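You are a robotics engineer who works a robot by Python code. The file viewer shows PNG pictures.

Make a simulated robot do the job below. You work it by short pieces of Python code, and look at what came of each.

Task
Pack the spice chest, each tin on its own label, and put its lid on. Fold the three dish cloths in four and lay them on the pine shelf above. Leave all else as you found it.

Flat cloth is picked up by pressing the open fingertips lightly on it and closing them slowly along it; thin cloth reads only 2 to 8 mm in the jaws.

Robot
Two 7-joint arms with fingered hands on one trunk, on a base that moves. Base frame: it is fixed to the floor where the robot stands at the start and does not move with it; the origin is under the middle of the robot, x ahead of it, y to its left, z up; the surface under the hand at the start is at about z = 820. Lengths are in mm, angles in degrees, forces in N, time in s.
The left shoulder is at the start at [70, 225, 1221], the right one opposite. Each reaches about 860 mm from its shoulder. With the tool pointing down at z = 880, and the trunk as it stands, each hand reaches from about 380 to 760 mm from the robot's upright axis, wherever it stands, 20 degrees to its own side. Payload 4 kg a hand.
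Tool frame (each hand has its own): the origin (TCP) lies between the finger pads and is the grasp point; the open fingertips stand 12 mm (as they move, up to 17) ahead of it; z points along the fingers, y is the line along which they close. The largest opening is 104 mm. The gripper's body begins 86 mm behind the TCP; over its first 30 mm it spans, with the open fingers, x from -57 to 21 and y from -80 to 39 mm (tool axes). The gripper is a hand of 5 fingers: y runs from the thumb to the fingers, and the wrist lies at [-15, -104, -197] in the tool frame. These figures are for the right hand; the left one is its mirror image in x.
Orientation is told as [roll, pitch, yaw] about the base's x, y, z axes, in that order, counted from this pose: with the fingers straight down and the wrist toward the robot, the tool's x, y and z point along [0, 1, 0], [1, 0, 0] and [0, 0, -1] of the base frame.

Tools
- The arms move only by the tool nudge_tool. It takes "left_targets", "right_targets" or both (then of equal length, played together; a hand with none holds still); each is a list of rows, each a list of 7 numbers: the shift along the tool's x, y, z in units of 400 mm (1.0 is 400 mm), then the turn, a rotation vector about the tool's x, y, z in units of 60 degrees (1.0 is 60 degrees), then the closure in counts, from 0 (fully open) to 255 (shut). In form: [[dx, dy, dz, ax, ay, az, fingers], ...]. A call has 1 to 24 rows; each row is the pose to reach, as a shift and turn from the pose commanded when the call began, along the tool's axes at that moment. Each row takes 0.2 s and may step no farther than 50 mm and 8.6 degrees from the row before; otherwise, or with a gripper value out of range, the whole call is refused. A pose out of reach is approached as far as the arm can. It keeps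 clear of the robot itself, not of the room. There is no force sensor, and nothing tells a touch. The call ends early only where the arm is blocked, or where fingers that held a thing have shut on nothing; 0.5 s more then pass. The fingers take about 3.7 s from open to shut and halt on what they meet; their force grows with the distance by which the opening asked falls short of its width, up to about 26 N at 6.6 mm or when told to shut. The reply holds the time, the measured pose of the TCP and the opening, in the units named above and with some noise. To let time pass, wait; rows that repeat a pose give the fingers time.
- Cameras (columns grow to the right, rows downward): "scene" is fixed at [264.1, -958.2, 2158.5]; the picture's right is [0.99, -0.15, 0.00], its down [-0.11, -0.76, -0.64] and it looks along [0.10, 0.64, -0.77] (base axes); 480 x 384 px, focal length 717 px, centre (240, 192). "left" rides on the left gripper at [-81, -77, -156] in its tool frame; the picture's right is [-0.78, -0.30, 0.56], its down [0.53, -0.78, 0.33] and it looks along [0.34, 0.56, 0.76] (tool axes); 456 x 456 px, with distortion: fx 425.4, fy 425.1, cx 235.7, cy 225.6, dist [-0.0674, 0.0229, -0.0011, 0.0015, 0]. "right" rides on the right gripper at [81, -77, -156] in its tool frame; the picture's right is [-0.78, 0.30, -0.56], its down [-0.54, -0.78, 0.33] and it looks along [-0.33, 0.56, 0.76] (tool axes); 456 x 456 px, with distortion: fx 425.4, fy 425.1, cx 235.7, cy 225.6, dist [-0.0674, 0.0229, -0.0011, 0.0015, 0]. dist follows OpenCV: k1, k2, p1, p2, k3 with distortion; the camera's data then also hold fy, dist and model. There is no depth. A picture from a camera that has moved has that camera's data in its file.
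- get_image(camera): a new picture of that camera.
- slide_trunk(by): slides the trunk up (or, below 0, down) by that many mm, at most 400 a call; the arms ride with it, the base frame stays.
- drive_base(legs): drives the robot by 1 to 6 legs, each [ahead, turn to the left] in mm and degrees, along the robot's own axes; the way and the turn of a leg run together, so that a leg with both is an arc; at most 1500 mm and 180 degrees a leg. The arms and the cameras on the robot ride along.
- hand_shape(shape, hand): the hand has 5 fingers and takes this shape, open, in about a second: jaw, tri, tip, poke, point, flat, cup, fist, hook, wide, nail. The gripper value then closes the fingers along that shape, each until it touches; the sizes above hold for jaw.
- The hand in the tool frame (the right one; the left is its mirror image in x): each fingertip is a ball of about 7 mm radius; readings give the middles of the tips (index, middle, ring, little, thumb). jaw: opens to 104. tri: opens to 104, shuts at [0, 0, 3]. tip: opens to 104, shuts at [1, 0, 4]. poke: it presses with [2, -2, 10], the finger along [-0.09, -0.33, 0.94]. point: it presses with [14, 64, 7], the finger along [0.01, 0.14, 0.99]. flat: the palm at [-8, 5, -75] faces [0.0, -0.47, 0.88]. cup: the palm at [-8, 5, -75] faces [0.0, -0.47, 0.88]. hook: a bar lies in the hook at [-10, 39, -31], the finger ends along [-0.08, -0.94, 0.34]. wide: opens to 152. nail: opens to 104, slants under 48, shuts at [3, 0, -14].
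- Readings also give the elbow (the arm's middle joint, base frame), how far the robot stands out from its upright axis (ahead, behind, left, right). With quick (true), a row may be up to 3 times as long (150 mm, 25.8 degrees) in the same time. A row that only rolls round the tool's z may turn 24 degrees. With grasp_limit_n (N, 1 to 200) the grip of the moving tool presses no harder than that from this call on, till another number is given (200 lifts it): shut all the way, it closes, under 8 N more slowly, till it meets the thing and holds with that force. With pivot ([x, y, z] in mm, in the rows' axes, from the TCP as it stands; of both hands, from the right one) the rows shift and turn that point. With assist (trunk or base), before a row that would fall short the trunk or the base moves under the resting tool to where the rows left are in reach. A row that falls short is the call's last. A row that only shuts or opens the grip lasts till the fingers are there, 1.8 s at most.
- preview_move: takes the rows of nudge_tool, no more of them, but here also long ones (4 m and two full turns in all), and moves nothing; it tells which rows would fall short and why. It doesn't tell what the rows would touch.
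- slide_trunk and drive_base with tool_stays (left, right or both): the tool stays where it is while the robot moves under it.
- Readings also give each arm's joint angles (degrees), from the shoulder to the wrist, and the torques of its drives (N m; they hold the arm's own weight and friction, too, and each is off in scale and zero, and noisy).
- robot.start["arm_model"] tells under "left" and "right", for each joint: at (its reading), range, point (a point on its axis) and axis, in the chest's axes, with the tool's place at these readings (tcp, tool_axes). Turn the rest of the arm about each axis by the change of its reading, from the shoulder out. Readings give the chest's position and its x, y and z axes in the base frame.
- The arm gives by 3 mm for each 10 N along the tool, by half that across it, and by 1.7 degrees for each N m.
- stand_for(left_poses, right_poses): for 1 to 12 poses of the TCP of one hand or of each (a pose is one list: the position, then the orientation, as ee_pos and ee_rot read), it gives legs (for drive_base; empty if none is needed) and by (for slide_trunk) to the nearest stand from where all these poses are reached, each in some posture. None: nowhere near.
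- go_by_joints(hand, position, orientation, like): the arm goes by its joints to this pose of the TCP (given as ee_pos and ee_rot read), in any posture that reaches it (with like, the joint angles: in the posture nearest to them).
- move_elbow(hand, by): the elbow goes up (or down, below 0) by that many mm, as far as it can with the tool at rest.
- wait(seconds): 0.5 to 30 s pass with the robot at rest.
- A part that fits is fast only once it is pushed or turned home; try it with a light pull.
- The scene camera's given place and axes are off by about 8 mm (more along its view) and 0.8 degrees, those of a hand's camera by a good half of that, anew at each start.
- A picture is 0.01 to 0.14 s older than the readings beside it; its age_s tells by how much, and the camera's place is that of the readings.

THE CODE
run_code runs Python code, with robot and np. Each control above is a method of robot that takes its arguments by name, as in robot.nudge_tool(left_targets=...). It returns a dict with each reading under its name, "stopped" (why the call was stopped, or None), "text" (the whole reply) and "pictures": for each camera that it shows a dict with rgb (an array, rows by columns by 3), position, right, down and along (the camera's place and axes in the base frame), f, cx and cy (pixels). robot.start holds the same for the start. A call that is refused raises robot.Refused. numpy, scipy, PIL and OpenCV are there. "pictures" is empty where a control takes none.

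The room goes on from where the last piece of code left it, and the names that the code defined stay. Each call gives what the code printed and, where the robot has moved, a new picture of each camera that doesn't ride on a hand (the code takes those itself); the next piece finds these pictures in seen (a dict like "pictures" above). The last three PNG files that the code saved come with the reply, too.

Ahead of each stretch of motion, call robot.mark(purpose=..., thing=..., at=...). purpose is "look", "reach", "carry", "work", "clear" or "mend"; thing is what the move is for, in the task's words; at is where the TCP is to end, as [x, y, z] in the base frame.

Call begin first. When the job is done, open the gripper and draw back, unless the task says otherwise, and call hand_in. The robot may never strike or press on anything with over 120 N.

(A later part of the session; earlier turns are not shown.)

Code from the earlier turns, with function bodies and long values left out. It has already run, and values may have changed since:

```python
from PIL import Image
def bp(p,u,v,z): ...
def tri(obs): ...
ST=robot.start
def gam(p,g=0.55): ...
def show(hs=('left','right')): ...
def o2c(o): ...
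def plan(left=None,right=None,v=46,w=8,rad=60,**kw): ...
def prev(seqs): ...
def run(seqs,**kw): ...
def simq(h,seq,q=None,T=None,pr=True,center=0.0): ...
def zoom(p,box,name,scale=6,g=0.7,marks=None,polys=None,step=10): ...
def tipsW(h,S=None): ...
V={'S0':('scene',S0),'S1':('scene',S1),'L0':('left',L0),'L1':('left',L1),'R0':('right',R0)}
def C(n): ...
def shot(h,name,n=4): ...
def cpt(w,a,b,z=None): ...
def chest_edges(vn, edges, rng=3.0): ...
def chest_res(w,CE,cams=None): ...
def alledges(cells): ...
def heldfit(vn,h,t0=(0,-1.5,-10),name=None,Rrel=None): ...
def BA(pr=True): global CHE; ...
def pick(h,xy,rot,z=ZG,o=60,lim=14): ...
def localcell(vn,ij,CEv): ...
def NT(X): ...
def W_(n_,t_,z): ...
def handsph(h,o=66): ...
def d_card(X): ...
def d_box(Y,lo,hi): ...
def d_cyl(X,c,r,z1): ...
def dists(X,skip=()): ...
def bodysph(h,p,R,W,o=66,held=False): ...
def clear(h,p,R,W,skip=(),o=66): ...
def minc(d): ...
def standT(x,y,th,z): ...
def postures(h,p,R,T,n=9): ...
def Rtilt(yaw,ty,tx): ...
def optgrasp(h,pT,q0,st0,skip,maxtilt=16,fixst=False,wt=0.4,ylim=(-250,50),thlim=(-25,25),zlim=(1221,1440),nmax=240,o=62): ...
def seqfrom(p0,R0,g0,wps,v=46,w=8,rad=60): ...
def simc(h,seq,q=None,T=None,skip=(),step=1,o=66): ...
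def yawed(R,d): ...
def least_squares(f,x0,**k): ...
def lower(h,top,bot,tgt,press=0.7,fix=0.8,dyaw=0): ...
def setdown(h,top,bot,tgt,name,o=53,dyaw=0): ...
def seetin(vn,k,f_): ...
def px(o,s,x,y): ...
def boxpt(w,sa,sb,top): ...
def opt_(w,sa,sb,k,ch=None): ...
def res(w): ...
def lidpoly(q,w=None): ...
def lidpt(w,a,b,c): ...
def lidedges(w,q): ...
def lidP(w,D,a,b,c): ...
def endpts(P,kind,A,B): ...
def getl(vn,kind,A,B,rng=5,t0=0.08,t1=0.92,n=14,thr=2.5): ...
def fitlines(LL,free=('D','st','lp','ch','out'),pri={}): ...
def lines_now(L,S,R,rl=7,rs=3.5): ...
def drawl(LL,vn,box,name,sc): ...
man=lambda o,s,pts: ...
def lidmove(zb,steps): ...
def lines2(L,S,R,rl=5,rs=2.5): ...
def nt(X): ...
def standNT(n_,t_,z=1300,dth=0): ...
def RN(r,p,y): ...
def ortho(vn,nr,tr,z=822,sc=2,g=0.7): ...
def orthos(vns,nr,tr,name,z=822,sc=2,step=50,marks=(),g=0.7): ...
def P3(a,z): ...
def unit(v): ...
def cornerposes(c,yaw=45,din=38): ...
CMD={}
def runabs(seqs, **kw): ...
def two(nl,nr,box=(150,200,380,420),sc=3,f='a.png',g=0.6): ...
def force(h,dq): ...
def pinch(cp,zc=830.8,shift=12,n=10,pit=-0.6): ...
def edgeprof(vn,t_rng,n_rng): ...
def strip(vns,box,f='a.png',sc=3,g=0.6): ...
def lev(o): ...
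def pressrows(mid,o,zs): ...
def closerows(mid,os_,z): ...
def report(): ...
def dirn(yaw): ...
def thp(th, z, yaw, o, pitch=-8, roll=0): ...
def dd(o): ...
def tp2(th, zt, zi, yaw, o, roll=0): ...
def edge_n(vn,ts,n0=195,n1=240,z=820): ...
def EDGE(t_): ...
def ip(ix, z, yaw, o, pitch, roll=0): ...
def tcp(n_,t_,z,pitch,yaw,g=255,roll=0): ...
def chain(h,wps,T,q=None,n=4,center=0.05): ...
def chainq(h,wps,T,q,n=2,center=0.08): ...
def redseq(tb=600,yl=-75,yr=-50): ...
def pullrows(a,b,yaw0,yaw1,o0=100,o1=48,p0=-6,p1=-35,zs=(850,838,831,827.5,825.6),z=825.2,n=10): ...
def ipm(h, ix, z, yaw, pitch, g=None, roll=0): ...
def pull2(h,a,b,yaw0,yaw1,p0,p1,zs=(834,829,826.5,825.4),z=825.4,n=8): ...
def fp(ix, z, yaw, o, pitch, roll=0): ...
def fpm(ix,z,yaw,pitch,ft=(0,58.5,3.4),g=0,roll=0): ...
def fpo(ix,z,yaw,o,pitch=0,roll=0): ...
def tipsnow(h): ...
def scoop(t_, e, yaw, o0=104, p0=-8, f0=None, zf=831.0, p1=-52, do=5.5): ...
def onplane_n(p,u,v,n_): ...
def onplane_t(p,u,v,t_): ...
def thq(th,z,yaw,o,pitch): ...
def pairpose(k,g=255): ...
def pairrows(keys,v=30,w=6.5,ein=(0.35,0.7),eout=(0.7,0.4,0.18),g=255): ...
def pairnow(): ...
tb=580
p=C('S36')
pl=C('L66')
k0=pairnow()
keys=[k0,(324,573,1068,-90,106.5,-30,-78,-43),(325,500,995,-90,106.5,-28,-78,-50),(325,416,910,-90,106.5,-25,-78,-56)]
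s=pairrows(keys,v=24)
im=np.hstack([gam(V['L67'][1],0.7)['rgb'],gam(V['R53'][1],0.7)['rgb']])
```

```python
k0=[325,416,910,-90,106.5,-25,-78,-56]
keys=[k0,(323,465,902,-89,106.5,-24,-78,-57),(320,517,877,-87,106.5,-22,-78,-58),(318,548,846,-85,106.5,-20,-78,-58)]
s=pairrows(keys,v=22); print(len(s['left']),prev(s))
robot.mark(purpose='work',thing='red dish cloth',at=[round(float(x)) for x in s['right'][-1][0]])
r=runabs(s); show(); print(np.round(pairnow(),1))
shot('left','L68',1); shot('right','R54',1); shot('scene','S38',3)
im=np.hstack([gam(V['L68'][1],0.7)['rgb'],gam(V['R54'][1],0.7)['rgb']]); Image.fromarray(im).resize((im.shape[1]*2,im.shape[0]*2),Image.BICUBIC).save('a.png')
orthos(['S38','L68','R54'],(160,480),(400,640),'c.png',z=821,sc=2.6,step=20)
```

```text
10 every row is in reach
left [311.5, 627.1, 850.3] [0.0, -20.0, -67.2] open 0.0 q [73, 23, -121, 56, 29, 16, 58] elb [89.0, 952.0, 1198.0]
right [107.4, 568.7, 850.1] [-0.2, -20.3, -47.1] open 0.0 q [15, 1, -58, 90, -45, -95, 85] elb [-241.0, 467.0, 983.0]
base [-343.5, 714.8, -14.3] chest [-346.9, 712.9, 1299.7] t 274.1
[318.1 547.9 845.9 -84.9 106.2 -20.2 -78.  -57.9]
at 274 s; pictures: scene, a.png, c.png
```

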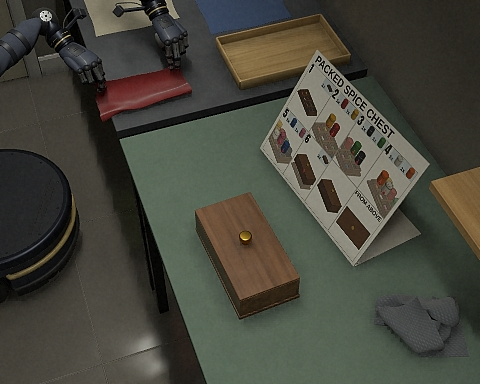

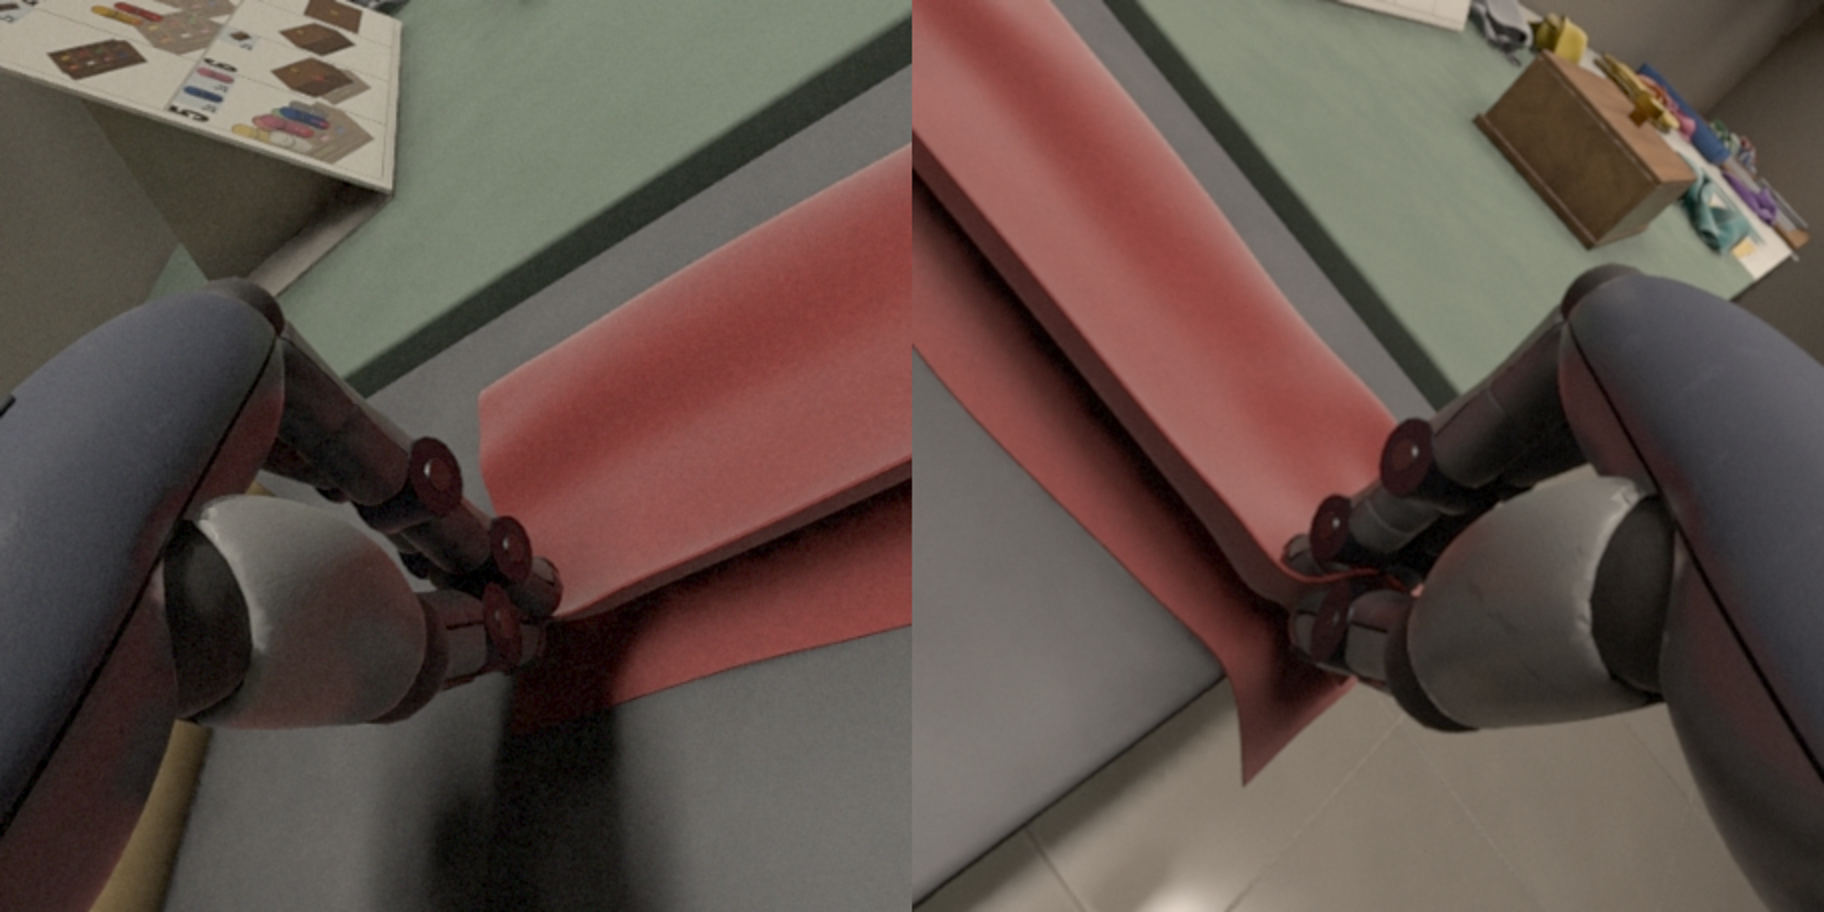

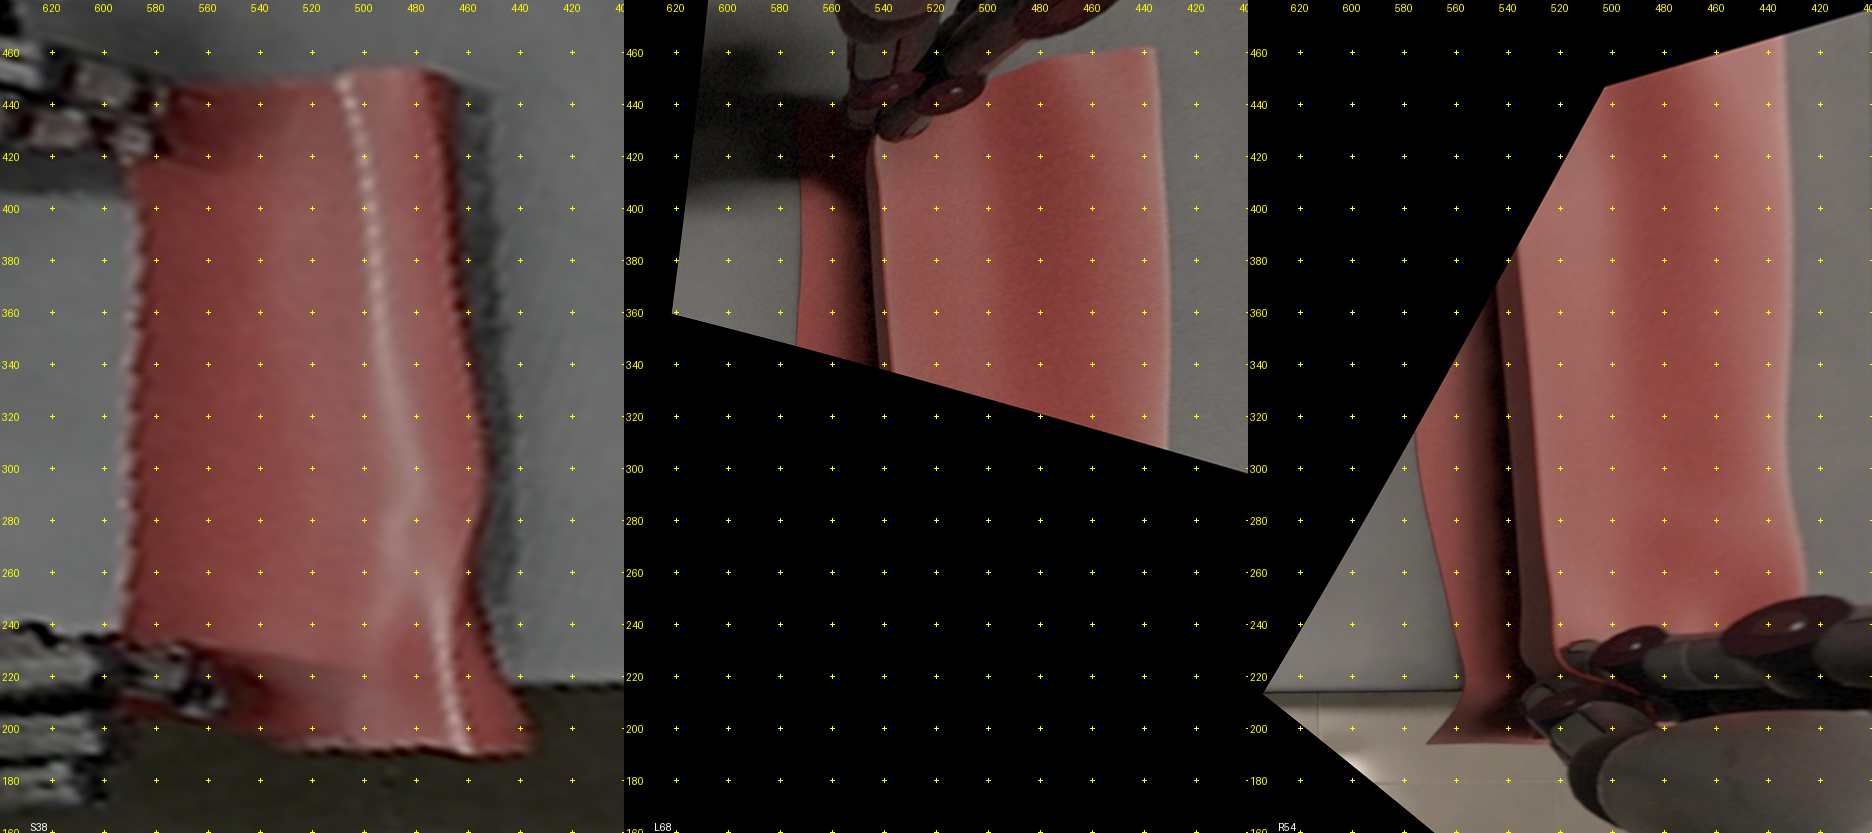

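```python
def release(h,o1=24,back=16,up=38,do=5.5):
    # open with the thumb sliding level out from under the cloth, then lift away
    p,R=CMD[h]; th=p+R@np.array([0,-7.5,2.5]); y=R[:,1].copy(); y[2]=0; y=unit(y); rows=[]
    for o in np.linspace(0,o1,int(np.ceil(o1/do))+1)[1:]:
        T=th-y*o*0.95; rows.append((T-R@np.array([0,-(o/2+7.5),2.5]),R,o2c(o)))
    p1=rows[-1][0]
    for b,u,o in [(0.45,0.12,4),(0.85,0.45,9),(1,0.85,14),(1,1,16)]: rows.append((p1-y*back*b+[0,0,up*u],R,o2c(o1+o)))
    return rows
keys=[(318,548,846,-85,106.5,-20,-78,-58),(318,552.5,835,-84,106.5,-17,-78,-58)]
s=pairrows(keys,v=6)
robot.mark(purpose='work',thing='red dish cloth',at=[round(float(x)) for x in s['right'][-1][0]])
r=runabs(s); 
for h in s: print(h,NT(tipsW(h)[[0,1,4]]).round(1).tolist())
s={h:release(h) for h in ('left','right')}
robot.mark(purpose='clear',thing='red dish cloth',at=[round(float(x)) for x in s['right'][-1][0]])
r=runabs(s); show()
shot('left','L69',1); shot('right','R55',1); shot('scene','S39',3)
im=np.hstack([gam(V['L69'][1],0.7)['rgb'],gam(V['R55'][1],0.7)['rgb']]); Image.fromarray(im).resize((im.shape[1]*2,im.shape[0]*2),Image.BICUBIC).save('a.png')
orthos(['S39','L69','R55'],(160,480),(400,640),'c.png',z=822,sc=2.6,step=20)
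```

```text
left [[414.6, 561.4, 836.2], [431.4, 558.4, 835.2], [423.0, 567.5, 833.8]]
right [[223.0, 545.1, 835.2], [206.7, 534.6, 834.0], [210.8, 547.3, 831.9]]
left [299.8, 657.6, 880.1] [0.0, -17.0, -67.3] open 39.2 q [81, 29, -126, 68, 28, 12, 62] elb [94.0, 984.0, 1240.0]
right [88.2, 592.2, 880.1] [-0.2, -17.1, -47.0] open 39.2 q [14, -1, -59, 96, -44, -101, 80] elb [-243.0, 478.0, 982.0]
base [-343.5, 714.8, -14.3] chest [-346.8, 713.2, 1299.8] t 278.3
at 278 s; pictures: scene, a.png, c.png
```

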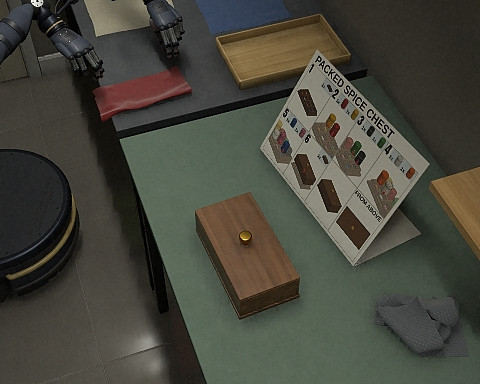

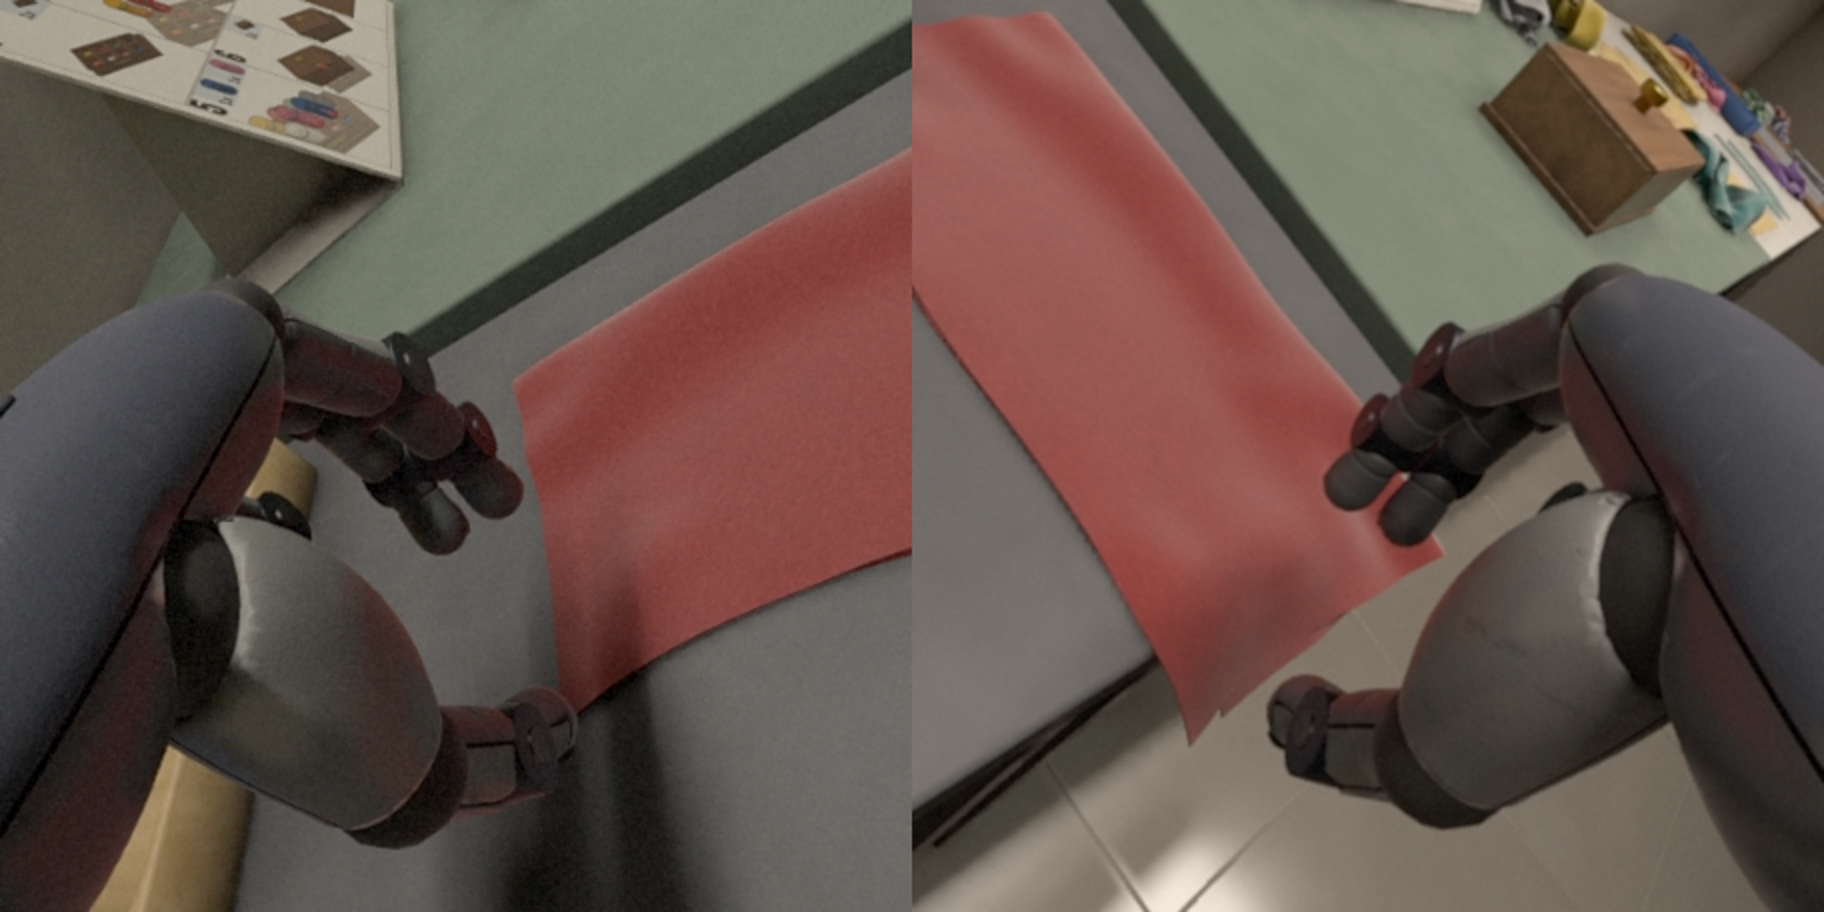

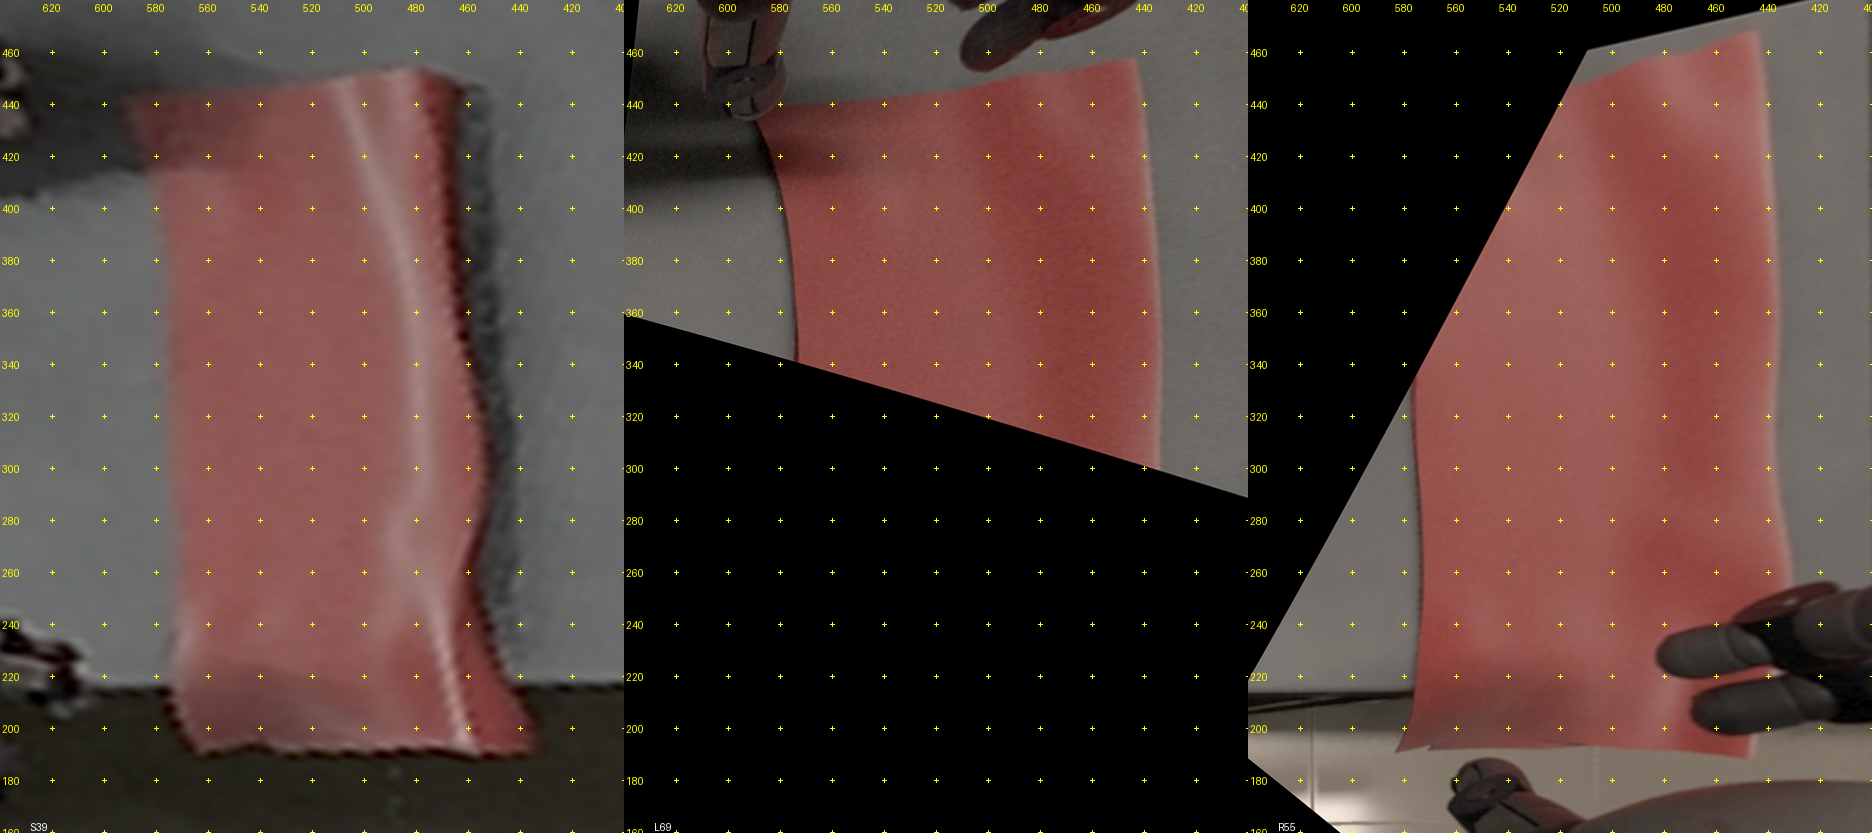

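```python
shot('scene','S40',10); shot('right','R56',6)
zoom(V['S40'][1],(85,80,135,130),'a.png',scale=18,g=0.5,step=5)
zoom(V['R56'][1],(100,250,290,390),'b.png',scale=7,g=0.6,step=10)
```

```text
at 278 s; pictures: a.png, b.png
```

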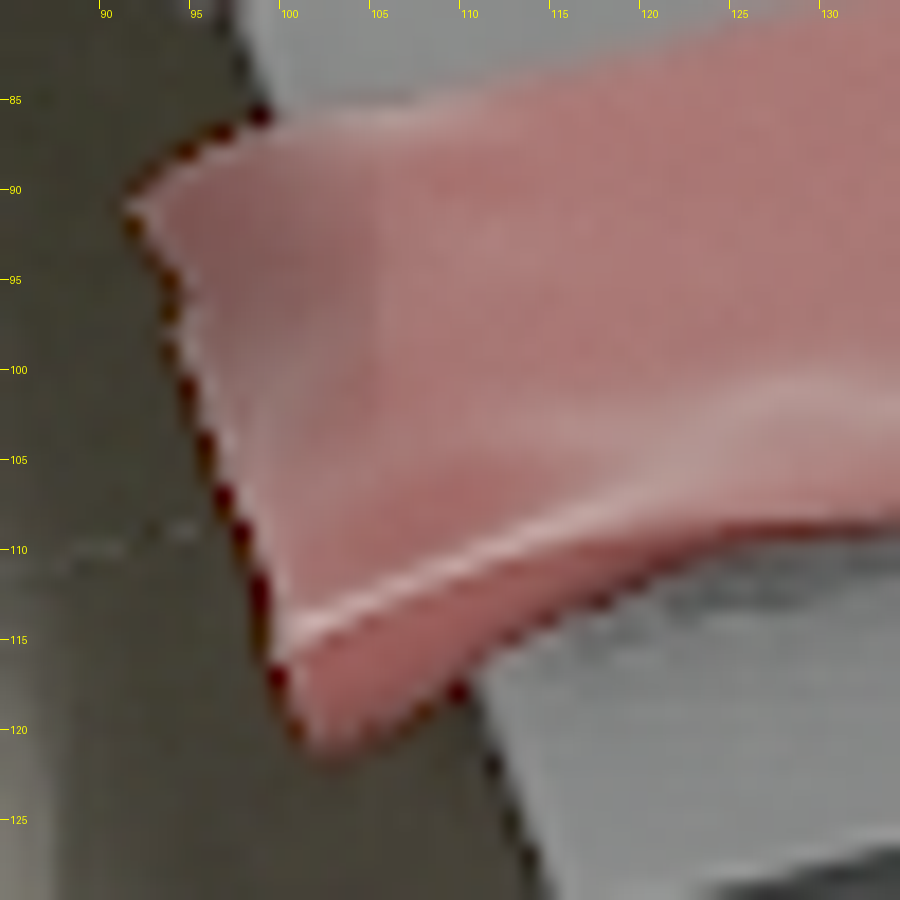

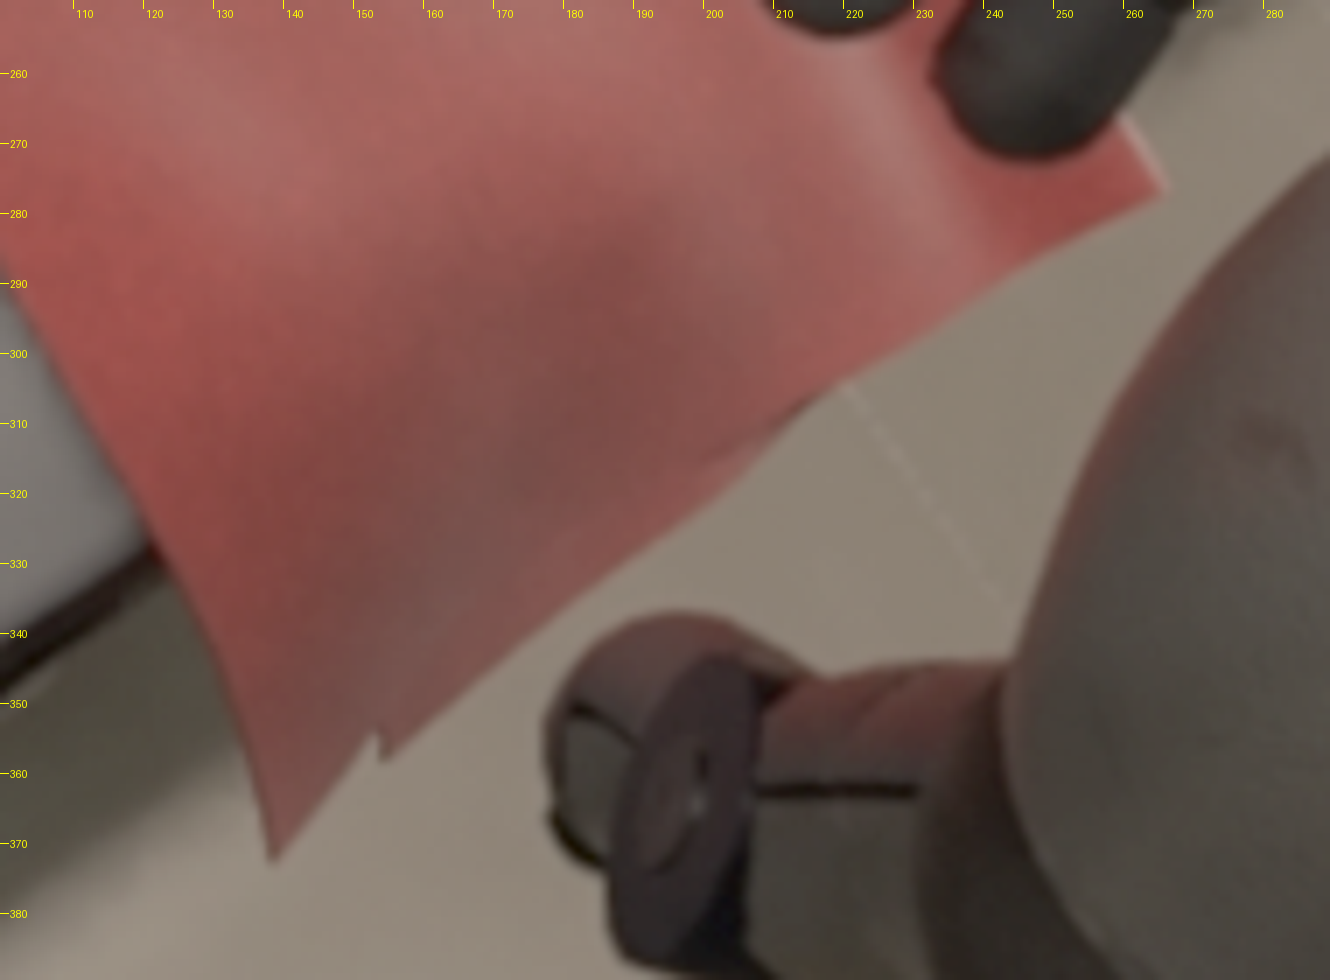

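```python
for nm,a,b in [('top corner',(138.5,372.5),(91.5,91)),('low corner',(154,358.5),(94,97)),('loop top',(266,277),(99.8,115))]:
    X,e=tri([(C('R56'),*a),(C('S40'),*b)]); print(nm,NT(X).round(1),np.round(e,1))
def scoop2(t_,e,yaw,pitch=-50,lift=0,under=True,zf=0):
    # thumb path under the overhang; e = table edge; lift = extra opening while the fingers pass over a fold
    P=[(-30,776,58),(-14,776,58),(-6,779,55),(-7,784,50),(-9.5,789,45),(-11,793.5,39.5),(-12,798,34),(-12.5,802,28.5),(-13,806,23),(-13,810,17.5),(-13,813.5,12),(-13,817,6.5),(-13,819.5,1),(-13,821,0)]
    rows=[]
    for i,(dn,z,o) in enumerate(P):
        rows.append(thq((e+dn,t_),z+zf,yaw,o+lift*min(1,o/35),pitch))
    return rows
def minsep(sL,sR):
    def pts(h,p,R,g):
        o=104*(1-g/255); m=-1 if h=='left' else 1; y=o/2+7
        Q=[(9,y,4,8),(10,y+6,-15,9),(12,max(y,35)+8,-40,11),(12,30,-80,13),(81,-77,-156,28),(0,-y,3,8)]
        return np.array([p+R@[m*a,b,c] for a,b,c,r in Q]),np.array([q[3] for q in Q])
    out=[]
    for a,b in zip(sL,sR):
        A,ra=pts('left',*a); B,rb=pts('right',*b); out.append(round((np.linalg.norm(A[:,None]-B[None],axis=2)-ra[:,None]-rb[None]).min()))
    return out
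for yl,yr in [(-15,30),(-22,22),(-10,35)]:
    sL=scoop2(541,213,yl,lift=4); sR=scoop2(457,214.5,yr,lift=14); print(yl,yr,minsep(sL,sR))
    wp={'left':[(W_(300,580,930),RN(0,-25,-50),o2c(50),60),(W_(165,565,880),RN(0,-45,yl-5),o2c(62),30),sL[0]],
        'right':[(W_(170,500,885),RN(0,-30,-15),o2c(55),40),(W_(150,450,850),RN(0,-48,yr-5),o2c(72),25),sR[0]]}
    s=plan(**wp,v=40,w=7.5); print(len(s['left']),prev(s)[:300]); print(prev({'left':s['left'][1::2]+sL,'right':s['right'][1::2]+sR})[:300])
```

```text
top corner [[190.7 575.8 811. ]] [0.2 0.2]
low corner [[192.  557.3 803.8]] [0.9 0.9]
loop top [[189.5 454.9 827.3]] [1. 1.]
-15 30 [-11, -11, -10, -9, -8, -6, -5, -3, -2, 0, 2, 4, 5, 6]
16 right hand would fall short: row 15, 16 (row 15: joint 3, 7 at its end (1 is at the shoulder); short by 9.0 mm and 1.0 degrees; another posture of the arm reaches the last pose; with assist the robot looks for a place from which the rows are in reach)
right hand would fall short: row 8, 9, 10, 11, 12, 13, 14, 15, 16, 17, 18, 19, 20, 21, 22 (row 8: joint 3, 7 at its end (1 is at the shoulder); short by 12.0 mm and 1.0 degrees; another posture of the arm reaches the last pose; with assist the robot looks for a place from which the rows are in reach
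-22 22 [-13, -13, -13, -12, -10, -9, -8, -6, -5, -3, -1, 0, 2, 2]
15 every row is in reach
every row is in reach
-10 35 [-10, -10, -10, -9, -7, -6, -5, -3, -1, 1, 2, 4, 6, 6]
17 right hand would fall short: row 15, 16, 17 (row 15: joint 3, 7 at its end (1 is at the shoulder); short by 19.0 mm and 2.0 degrees; another posture of the arm reaches the last pose; with assist the robot looks for a place from which the rows are in reach)
right hand would fall short: row 8, 9, 10, 11, 12, 13, 14, 15, 16, 17, 18, 19, 20, 21, 22 (row 8: joint 3, 7 at its end (1 is at the shoulder); short by 42.0 mm and 3.0 degrees; another posture of the arm reaches the last pose; with assist the robot looks for a place from which the rows are in reach
at 278 s; pictures: scene
```

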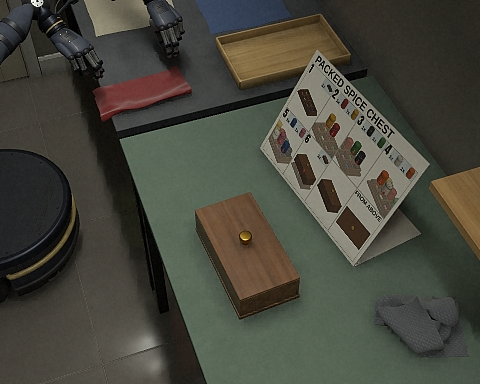

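```python
def scoop2(t_,e,yaw,pitch=-50,lift=0,zf=0):
    P=[(-27,787,47),(-17,787,47),(-12,790,43),(-11.5,794,38),(-12,798,33),(-12.5,802,28),(-13,806,23),(-13,810,18),(-13,813.5,13),(-13,817,8),(-13,819.5,3),(-13,821.5,0)]
    return [thq((e+dn,t_),z+zf,yaw,o+lift*min(1,o/47),pitch) for dn,z,o in P]
for yl,yr in [(-28,22),(-26,26)]:
    sL=scoop2(541,213,yl,lift=3); sR=scoop2(459,214.5,yr,lift=12,zf=3); print(yl,yr,minsep(sL,sR))
    wp={'left':[(W_(310,590,925),RN(0,-25,-58),o2c(45),60),(W_(170,562,885),RN(0,-45,yl-5),o2c(50),35),sL[0]],
        'right':[(W_(172,505,885),RN(0,-30,-20),o2c(48),40),(W_(160,460,855),RN(0,-47,yr-5),o2c(59),25),sR[0]]}
    s=plan(**wp,v=40,w=7.5); print(len(s['left']),prev(s)[:300]); print(prev({'left':s['left'][1::2]+sL,'right':s['right'][1::2]+sR})[:300]); print(minsep(s['left'],s['right']))
for h in s:
    print(h,[(NT(p+R@[0,-(104*(1-g/255)/2+7.5),2.5])[0].round().tolist(),NT(p+R@[0,(104*(1-g/255)/2+7),3.6])[0].round().tolist()) for p,R,g in s[h][1::2]])
o=simq('left',s['left'][2::3]+sL[-1:])
```

```text
-28 22 [5, 5, 7, 8, 10, 11, 13, 14, 16, 17, 19, 20]
15 every row is in reach
every row is in reach
[52, 45, 36, 29, 20, 12, 3, -3, -5, -1, 2, 13, 11, 7, 5]
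-26 26 [11, 11, 12, 14, 16, 17, 19, 20, 22, 24, 25, 26]
15 every row is in reach
every row is in reach
[52, 45, 37, 30, 22, 14, 7, 2, 0, 4, 8, 19, 17, 13, 11]
left [([379.0, 614.0, 881.0], [395.0, 564.0, 899.0]), ([321.0, 612.0, 899.0], [346.0, 564.0, 921.0]), ([267.0, 604.0, 898.0], [299.0, 562.0, 926.0]), ([219.0, 592.0, 884.0], [255.0, 556.0, 919.0]), ([173.0, 578.0, 866.0], [212.0, 551.0, 908.0]), ([171.0, 555.0, 820.0], [210.0, 534.0, 867.0]), ([184.0, 543.0, 792.0], [222.0, 524.0, 840.0])]
right [([176.0, 572.0, 869.0], [210.0, 531.0, 887.0]), ([162.0, 545.0, 868.0], [205.0, 513.0, 892.0]), ([150.0, 519.0, 864.0], [201.0, 498.0, 894.0]), ([143.0, 495.0, 854.0], [197.0, 487.0, 891.0]), ([140.0, 474.0, 840.0], [193.0, 479.0, 885.0]), ([149.0, 456.0, 820.0], [196.0, 473.0, 873.0]), ([182.0, 458.0, 794.0], [225.0, 479.0, 850.0])]
[243. 647. 904.] [  0. -21. -57.] q [ 60.  42. -93.  92.  19. -16.  53.] elb [  45. 1057. 1171.] wr [ 161.  796. 1050.] 0.0
[168. 627. 915.] [  1. -29. -42.] q [ 31.  38. -69. 110. -15. -41.  65.] elb [ -37. 1061. 1070.] wr [  37.  761. 1037.] 0.0
[102. 600. 897.] [  1. -39. -29.] q [ 11.  25. -66. 109. -52. -55.  78.] elb [-127. 1015. 1000.] wr [-72. 710. 985.] 0.0
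[ 82. 571. 845.] [  0. -48. -17.] q [  5.  11. -67.  88. -80. -62.  99.] elb [-176.  947.  974.] wr [-120.  650.  901.] 0.0
[ 99. 561. 814.] [  0. -50. -15.] q [  8.   6. -68.  74. -85. -64. 108.] elb [-168.  916.  974.] wr [-107.  633.  860.] 0.0
[ 98. 568. 829.] [  0. -50. -15.] q [  7.   8. -67.  79. -84. -64. 105.] elb [-171.  928.  974.] wr [-109.  640.  876.] 0.0
at 278 s; pictures: scene
```

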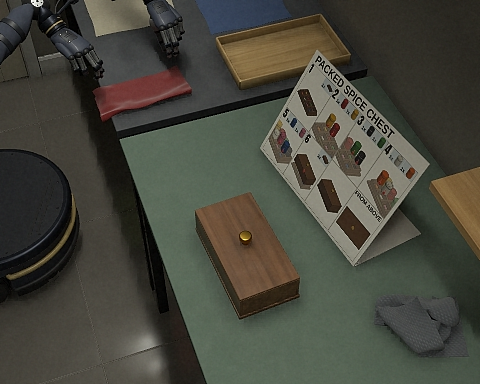

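```python
yl,yr=-26,26
sL=scoop2(541,213,yl,lift=3); sR=scoop2(459,214.5,yr,lift=12,zf=3)
wp={'left':[(W_(310,608,925),RN(0,-25,-58),o2c(45),60),(W_(168,580,882),RN(0,-45,yl-8),o2c(50),35),thq((167,549),794,yl,50,-50)+(10,),sL[0]],
    'right':[(W_(172,500,885),RN(0,-30,-18),o2c(48),40),(W_(160,456,855),RN(0,-47,yr-5),o2c(59),25),thq((168,455),797,yr,59,-50)+(10,),sR[0]]}
s=plan(**wp,v=40,w=7.5); print(len(s['left']),prev(s)[:300]); print(minsep(s['left'],s['right']))
assert 'every row' in prev(s)
robot.mark(purpose='reach',thing='red dish cloth',at=[round(float(x)) for x in sR[-1][0]])
r=run(s); CMD.clear(); show()
for h in s: print(h,NT(tipsW(h)[[0,1,4]]).round(1).tolist())
shot('left','L70',2); shot('right','R57',2); shot('scene','S41',3)
two('L70','R57',box=(120,120,420,420),sc=3,f='a.png',g=0.5)
zoom(V['S41'][1],(40,50,160,150),'b.png',scale=9,g=0.5,step=10)
```

```text
16 every row is in reach
[53, 45, 38, 32, 26, 20, 16, 13, 15, 20, 26, 28, 30, 20, 14, 11]
left [99.2, 561.2, 813.9] [0.3, -49.9, -15.6] open 48.7 q [10, 7, -71, 74, -82, -66, 108] elb [-156.0, 918.0, 976.0]
right [115.8, 498.6, 820.2] [0.0, -50.3, 36.7] open 58.0 q [53, 37, -121, 75, -105, -54, 172] elb [-176.0, 245.0, 1128.0]
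base [-343.5, 714.8, -14.3] chest [-347.0, 713.0, 1300.0] t 282.0
left [[220.0, 514.0, 836.0], [227.3, 529.5, 835.7], [186.6, 540.6, 788.1]]
right [[226.6, 487.0, 845.4], [234.3, 472.1, 845.8], [188.0, 459.0, 789.8]]
at 282 s; pictures: scene, a.png, b.png
```

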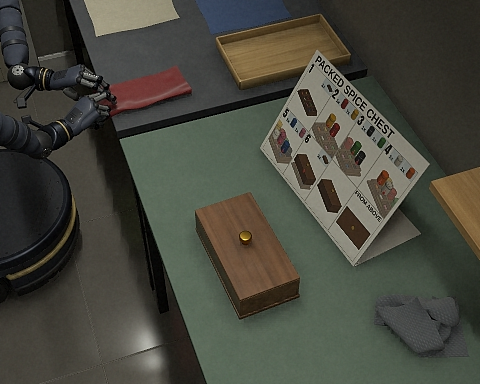

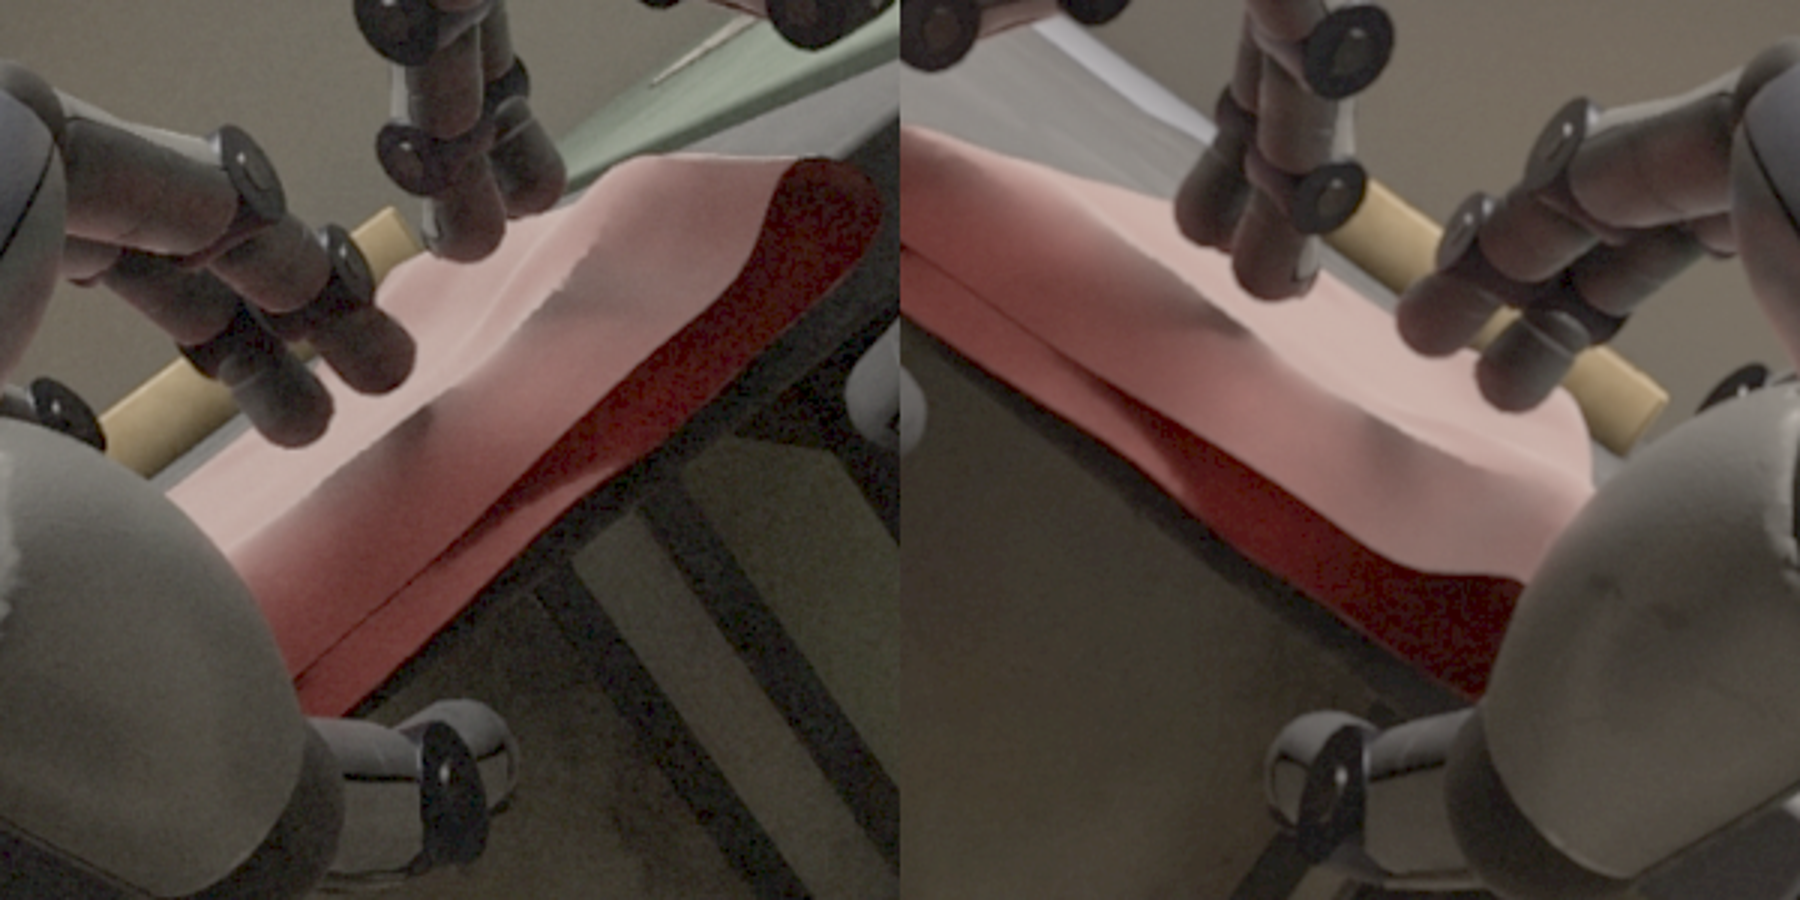

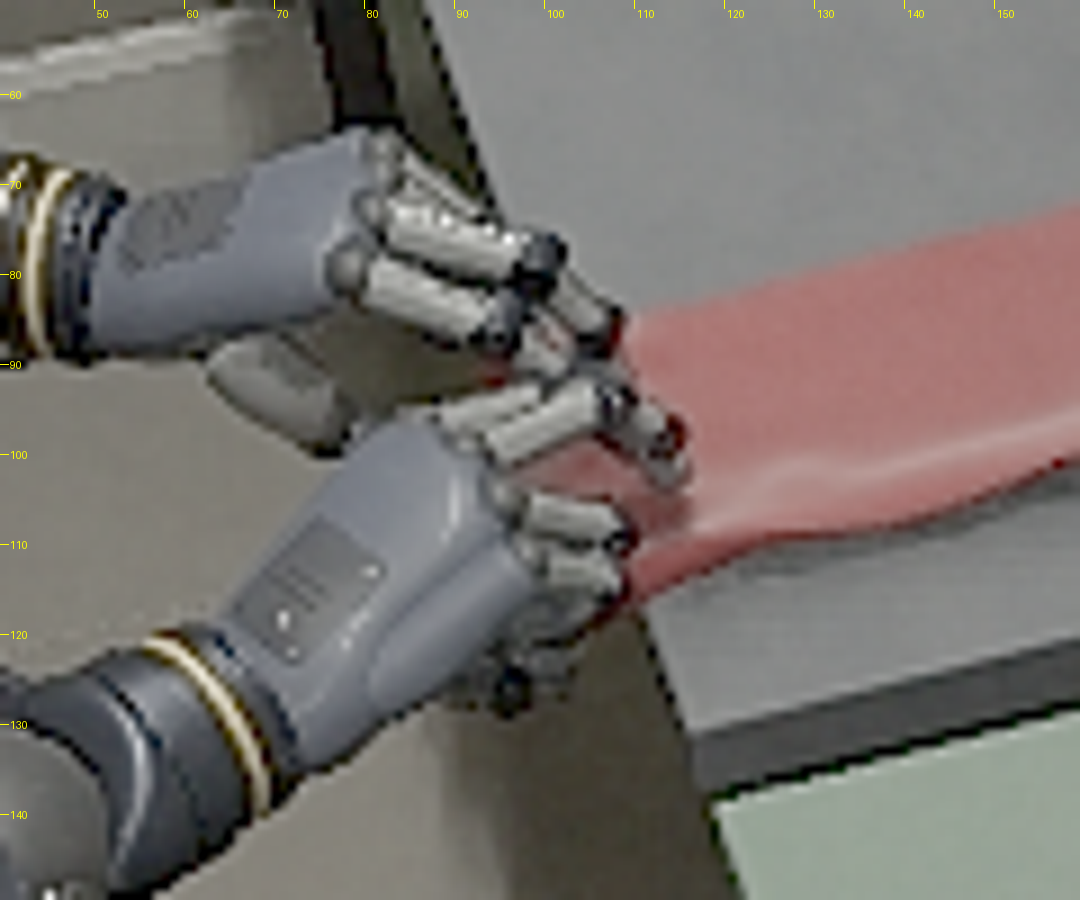

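```python
print([onplane_n(C('L70'),u,v,191).tolist() for u,v in [(235,358),(270,325),(400,205)]],[onplane_n(C('R57'),u,v,191).tolist() for u,v in [(240,353),(150,293)]])
s={'left':sL[1:]+sL[-1:],'right':sR[1:]+sR[-1:]}; t_=prev(s); print(t_); assert 'every row' in t_
r=runabs(s,grasp_limit_n=12); show()
for h in s: print(h,ST[h+'_fingertips'],NT(tipsW(h)[[0,1,4]]).round(1).tolist())
shot('left','L71',2); shot('right','R58',2); shot('scene','S42',3)
two('L71','R58',box=(120,120,420,420),sc=3,f='a.png',g=0.5)
```

```text
[[191.0, 550.6, 800.9], [191.0, 530.9, 802.8], [191.0, 454.2, 808.9]] [[191.0, 447.1, 808.5], [191.0, 491.3, 805.7]]
every row is in reach
left [97.6, 568.5, 829.7] [0.3, -50.0, -15.0] open 0.0 q [9, 9, -70, 80, -81, -66, 105] elb [-159.0, 929.0, 976.0]
right [113.6, 491.0, 832.7] [0.0, -50.0, 37.1] open 0.0 q [59, 38, -129, 78, -100, -57, 171] elb [-163.0, 239.0, 1149.0]
base [-343.5, 714.8, -14.3] chest [-347.1, 713.3, 1299.7] t 284.9
left [[-10.1, 3.9, 5.4], [7.6, 4.8, 6.5], [25.7, -7.1, -55.6], [36.2, -7.7, -61.8], [-1.4, -12.5, 5.3]] [[204.4, 528.0, 829.2], [213.3, 543.4, 829.2], [198.6, 540.5, 816.7]]
right [[10.8, 2.1, 3.2], [-7.7, 5.5, 5.7], [-25.7, -6.9, -55.6], [-36.6, -7.6, -63.0], [-0.4, -11.2, 4.5]] [[202.5, 472.2, 832.3], [214.4, 457.5, 833.2], [200.7, 458.9, 821.2]]
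at 285 s; pictures: scene, a.png
```

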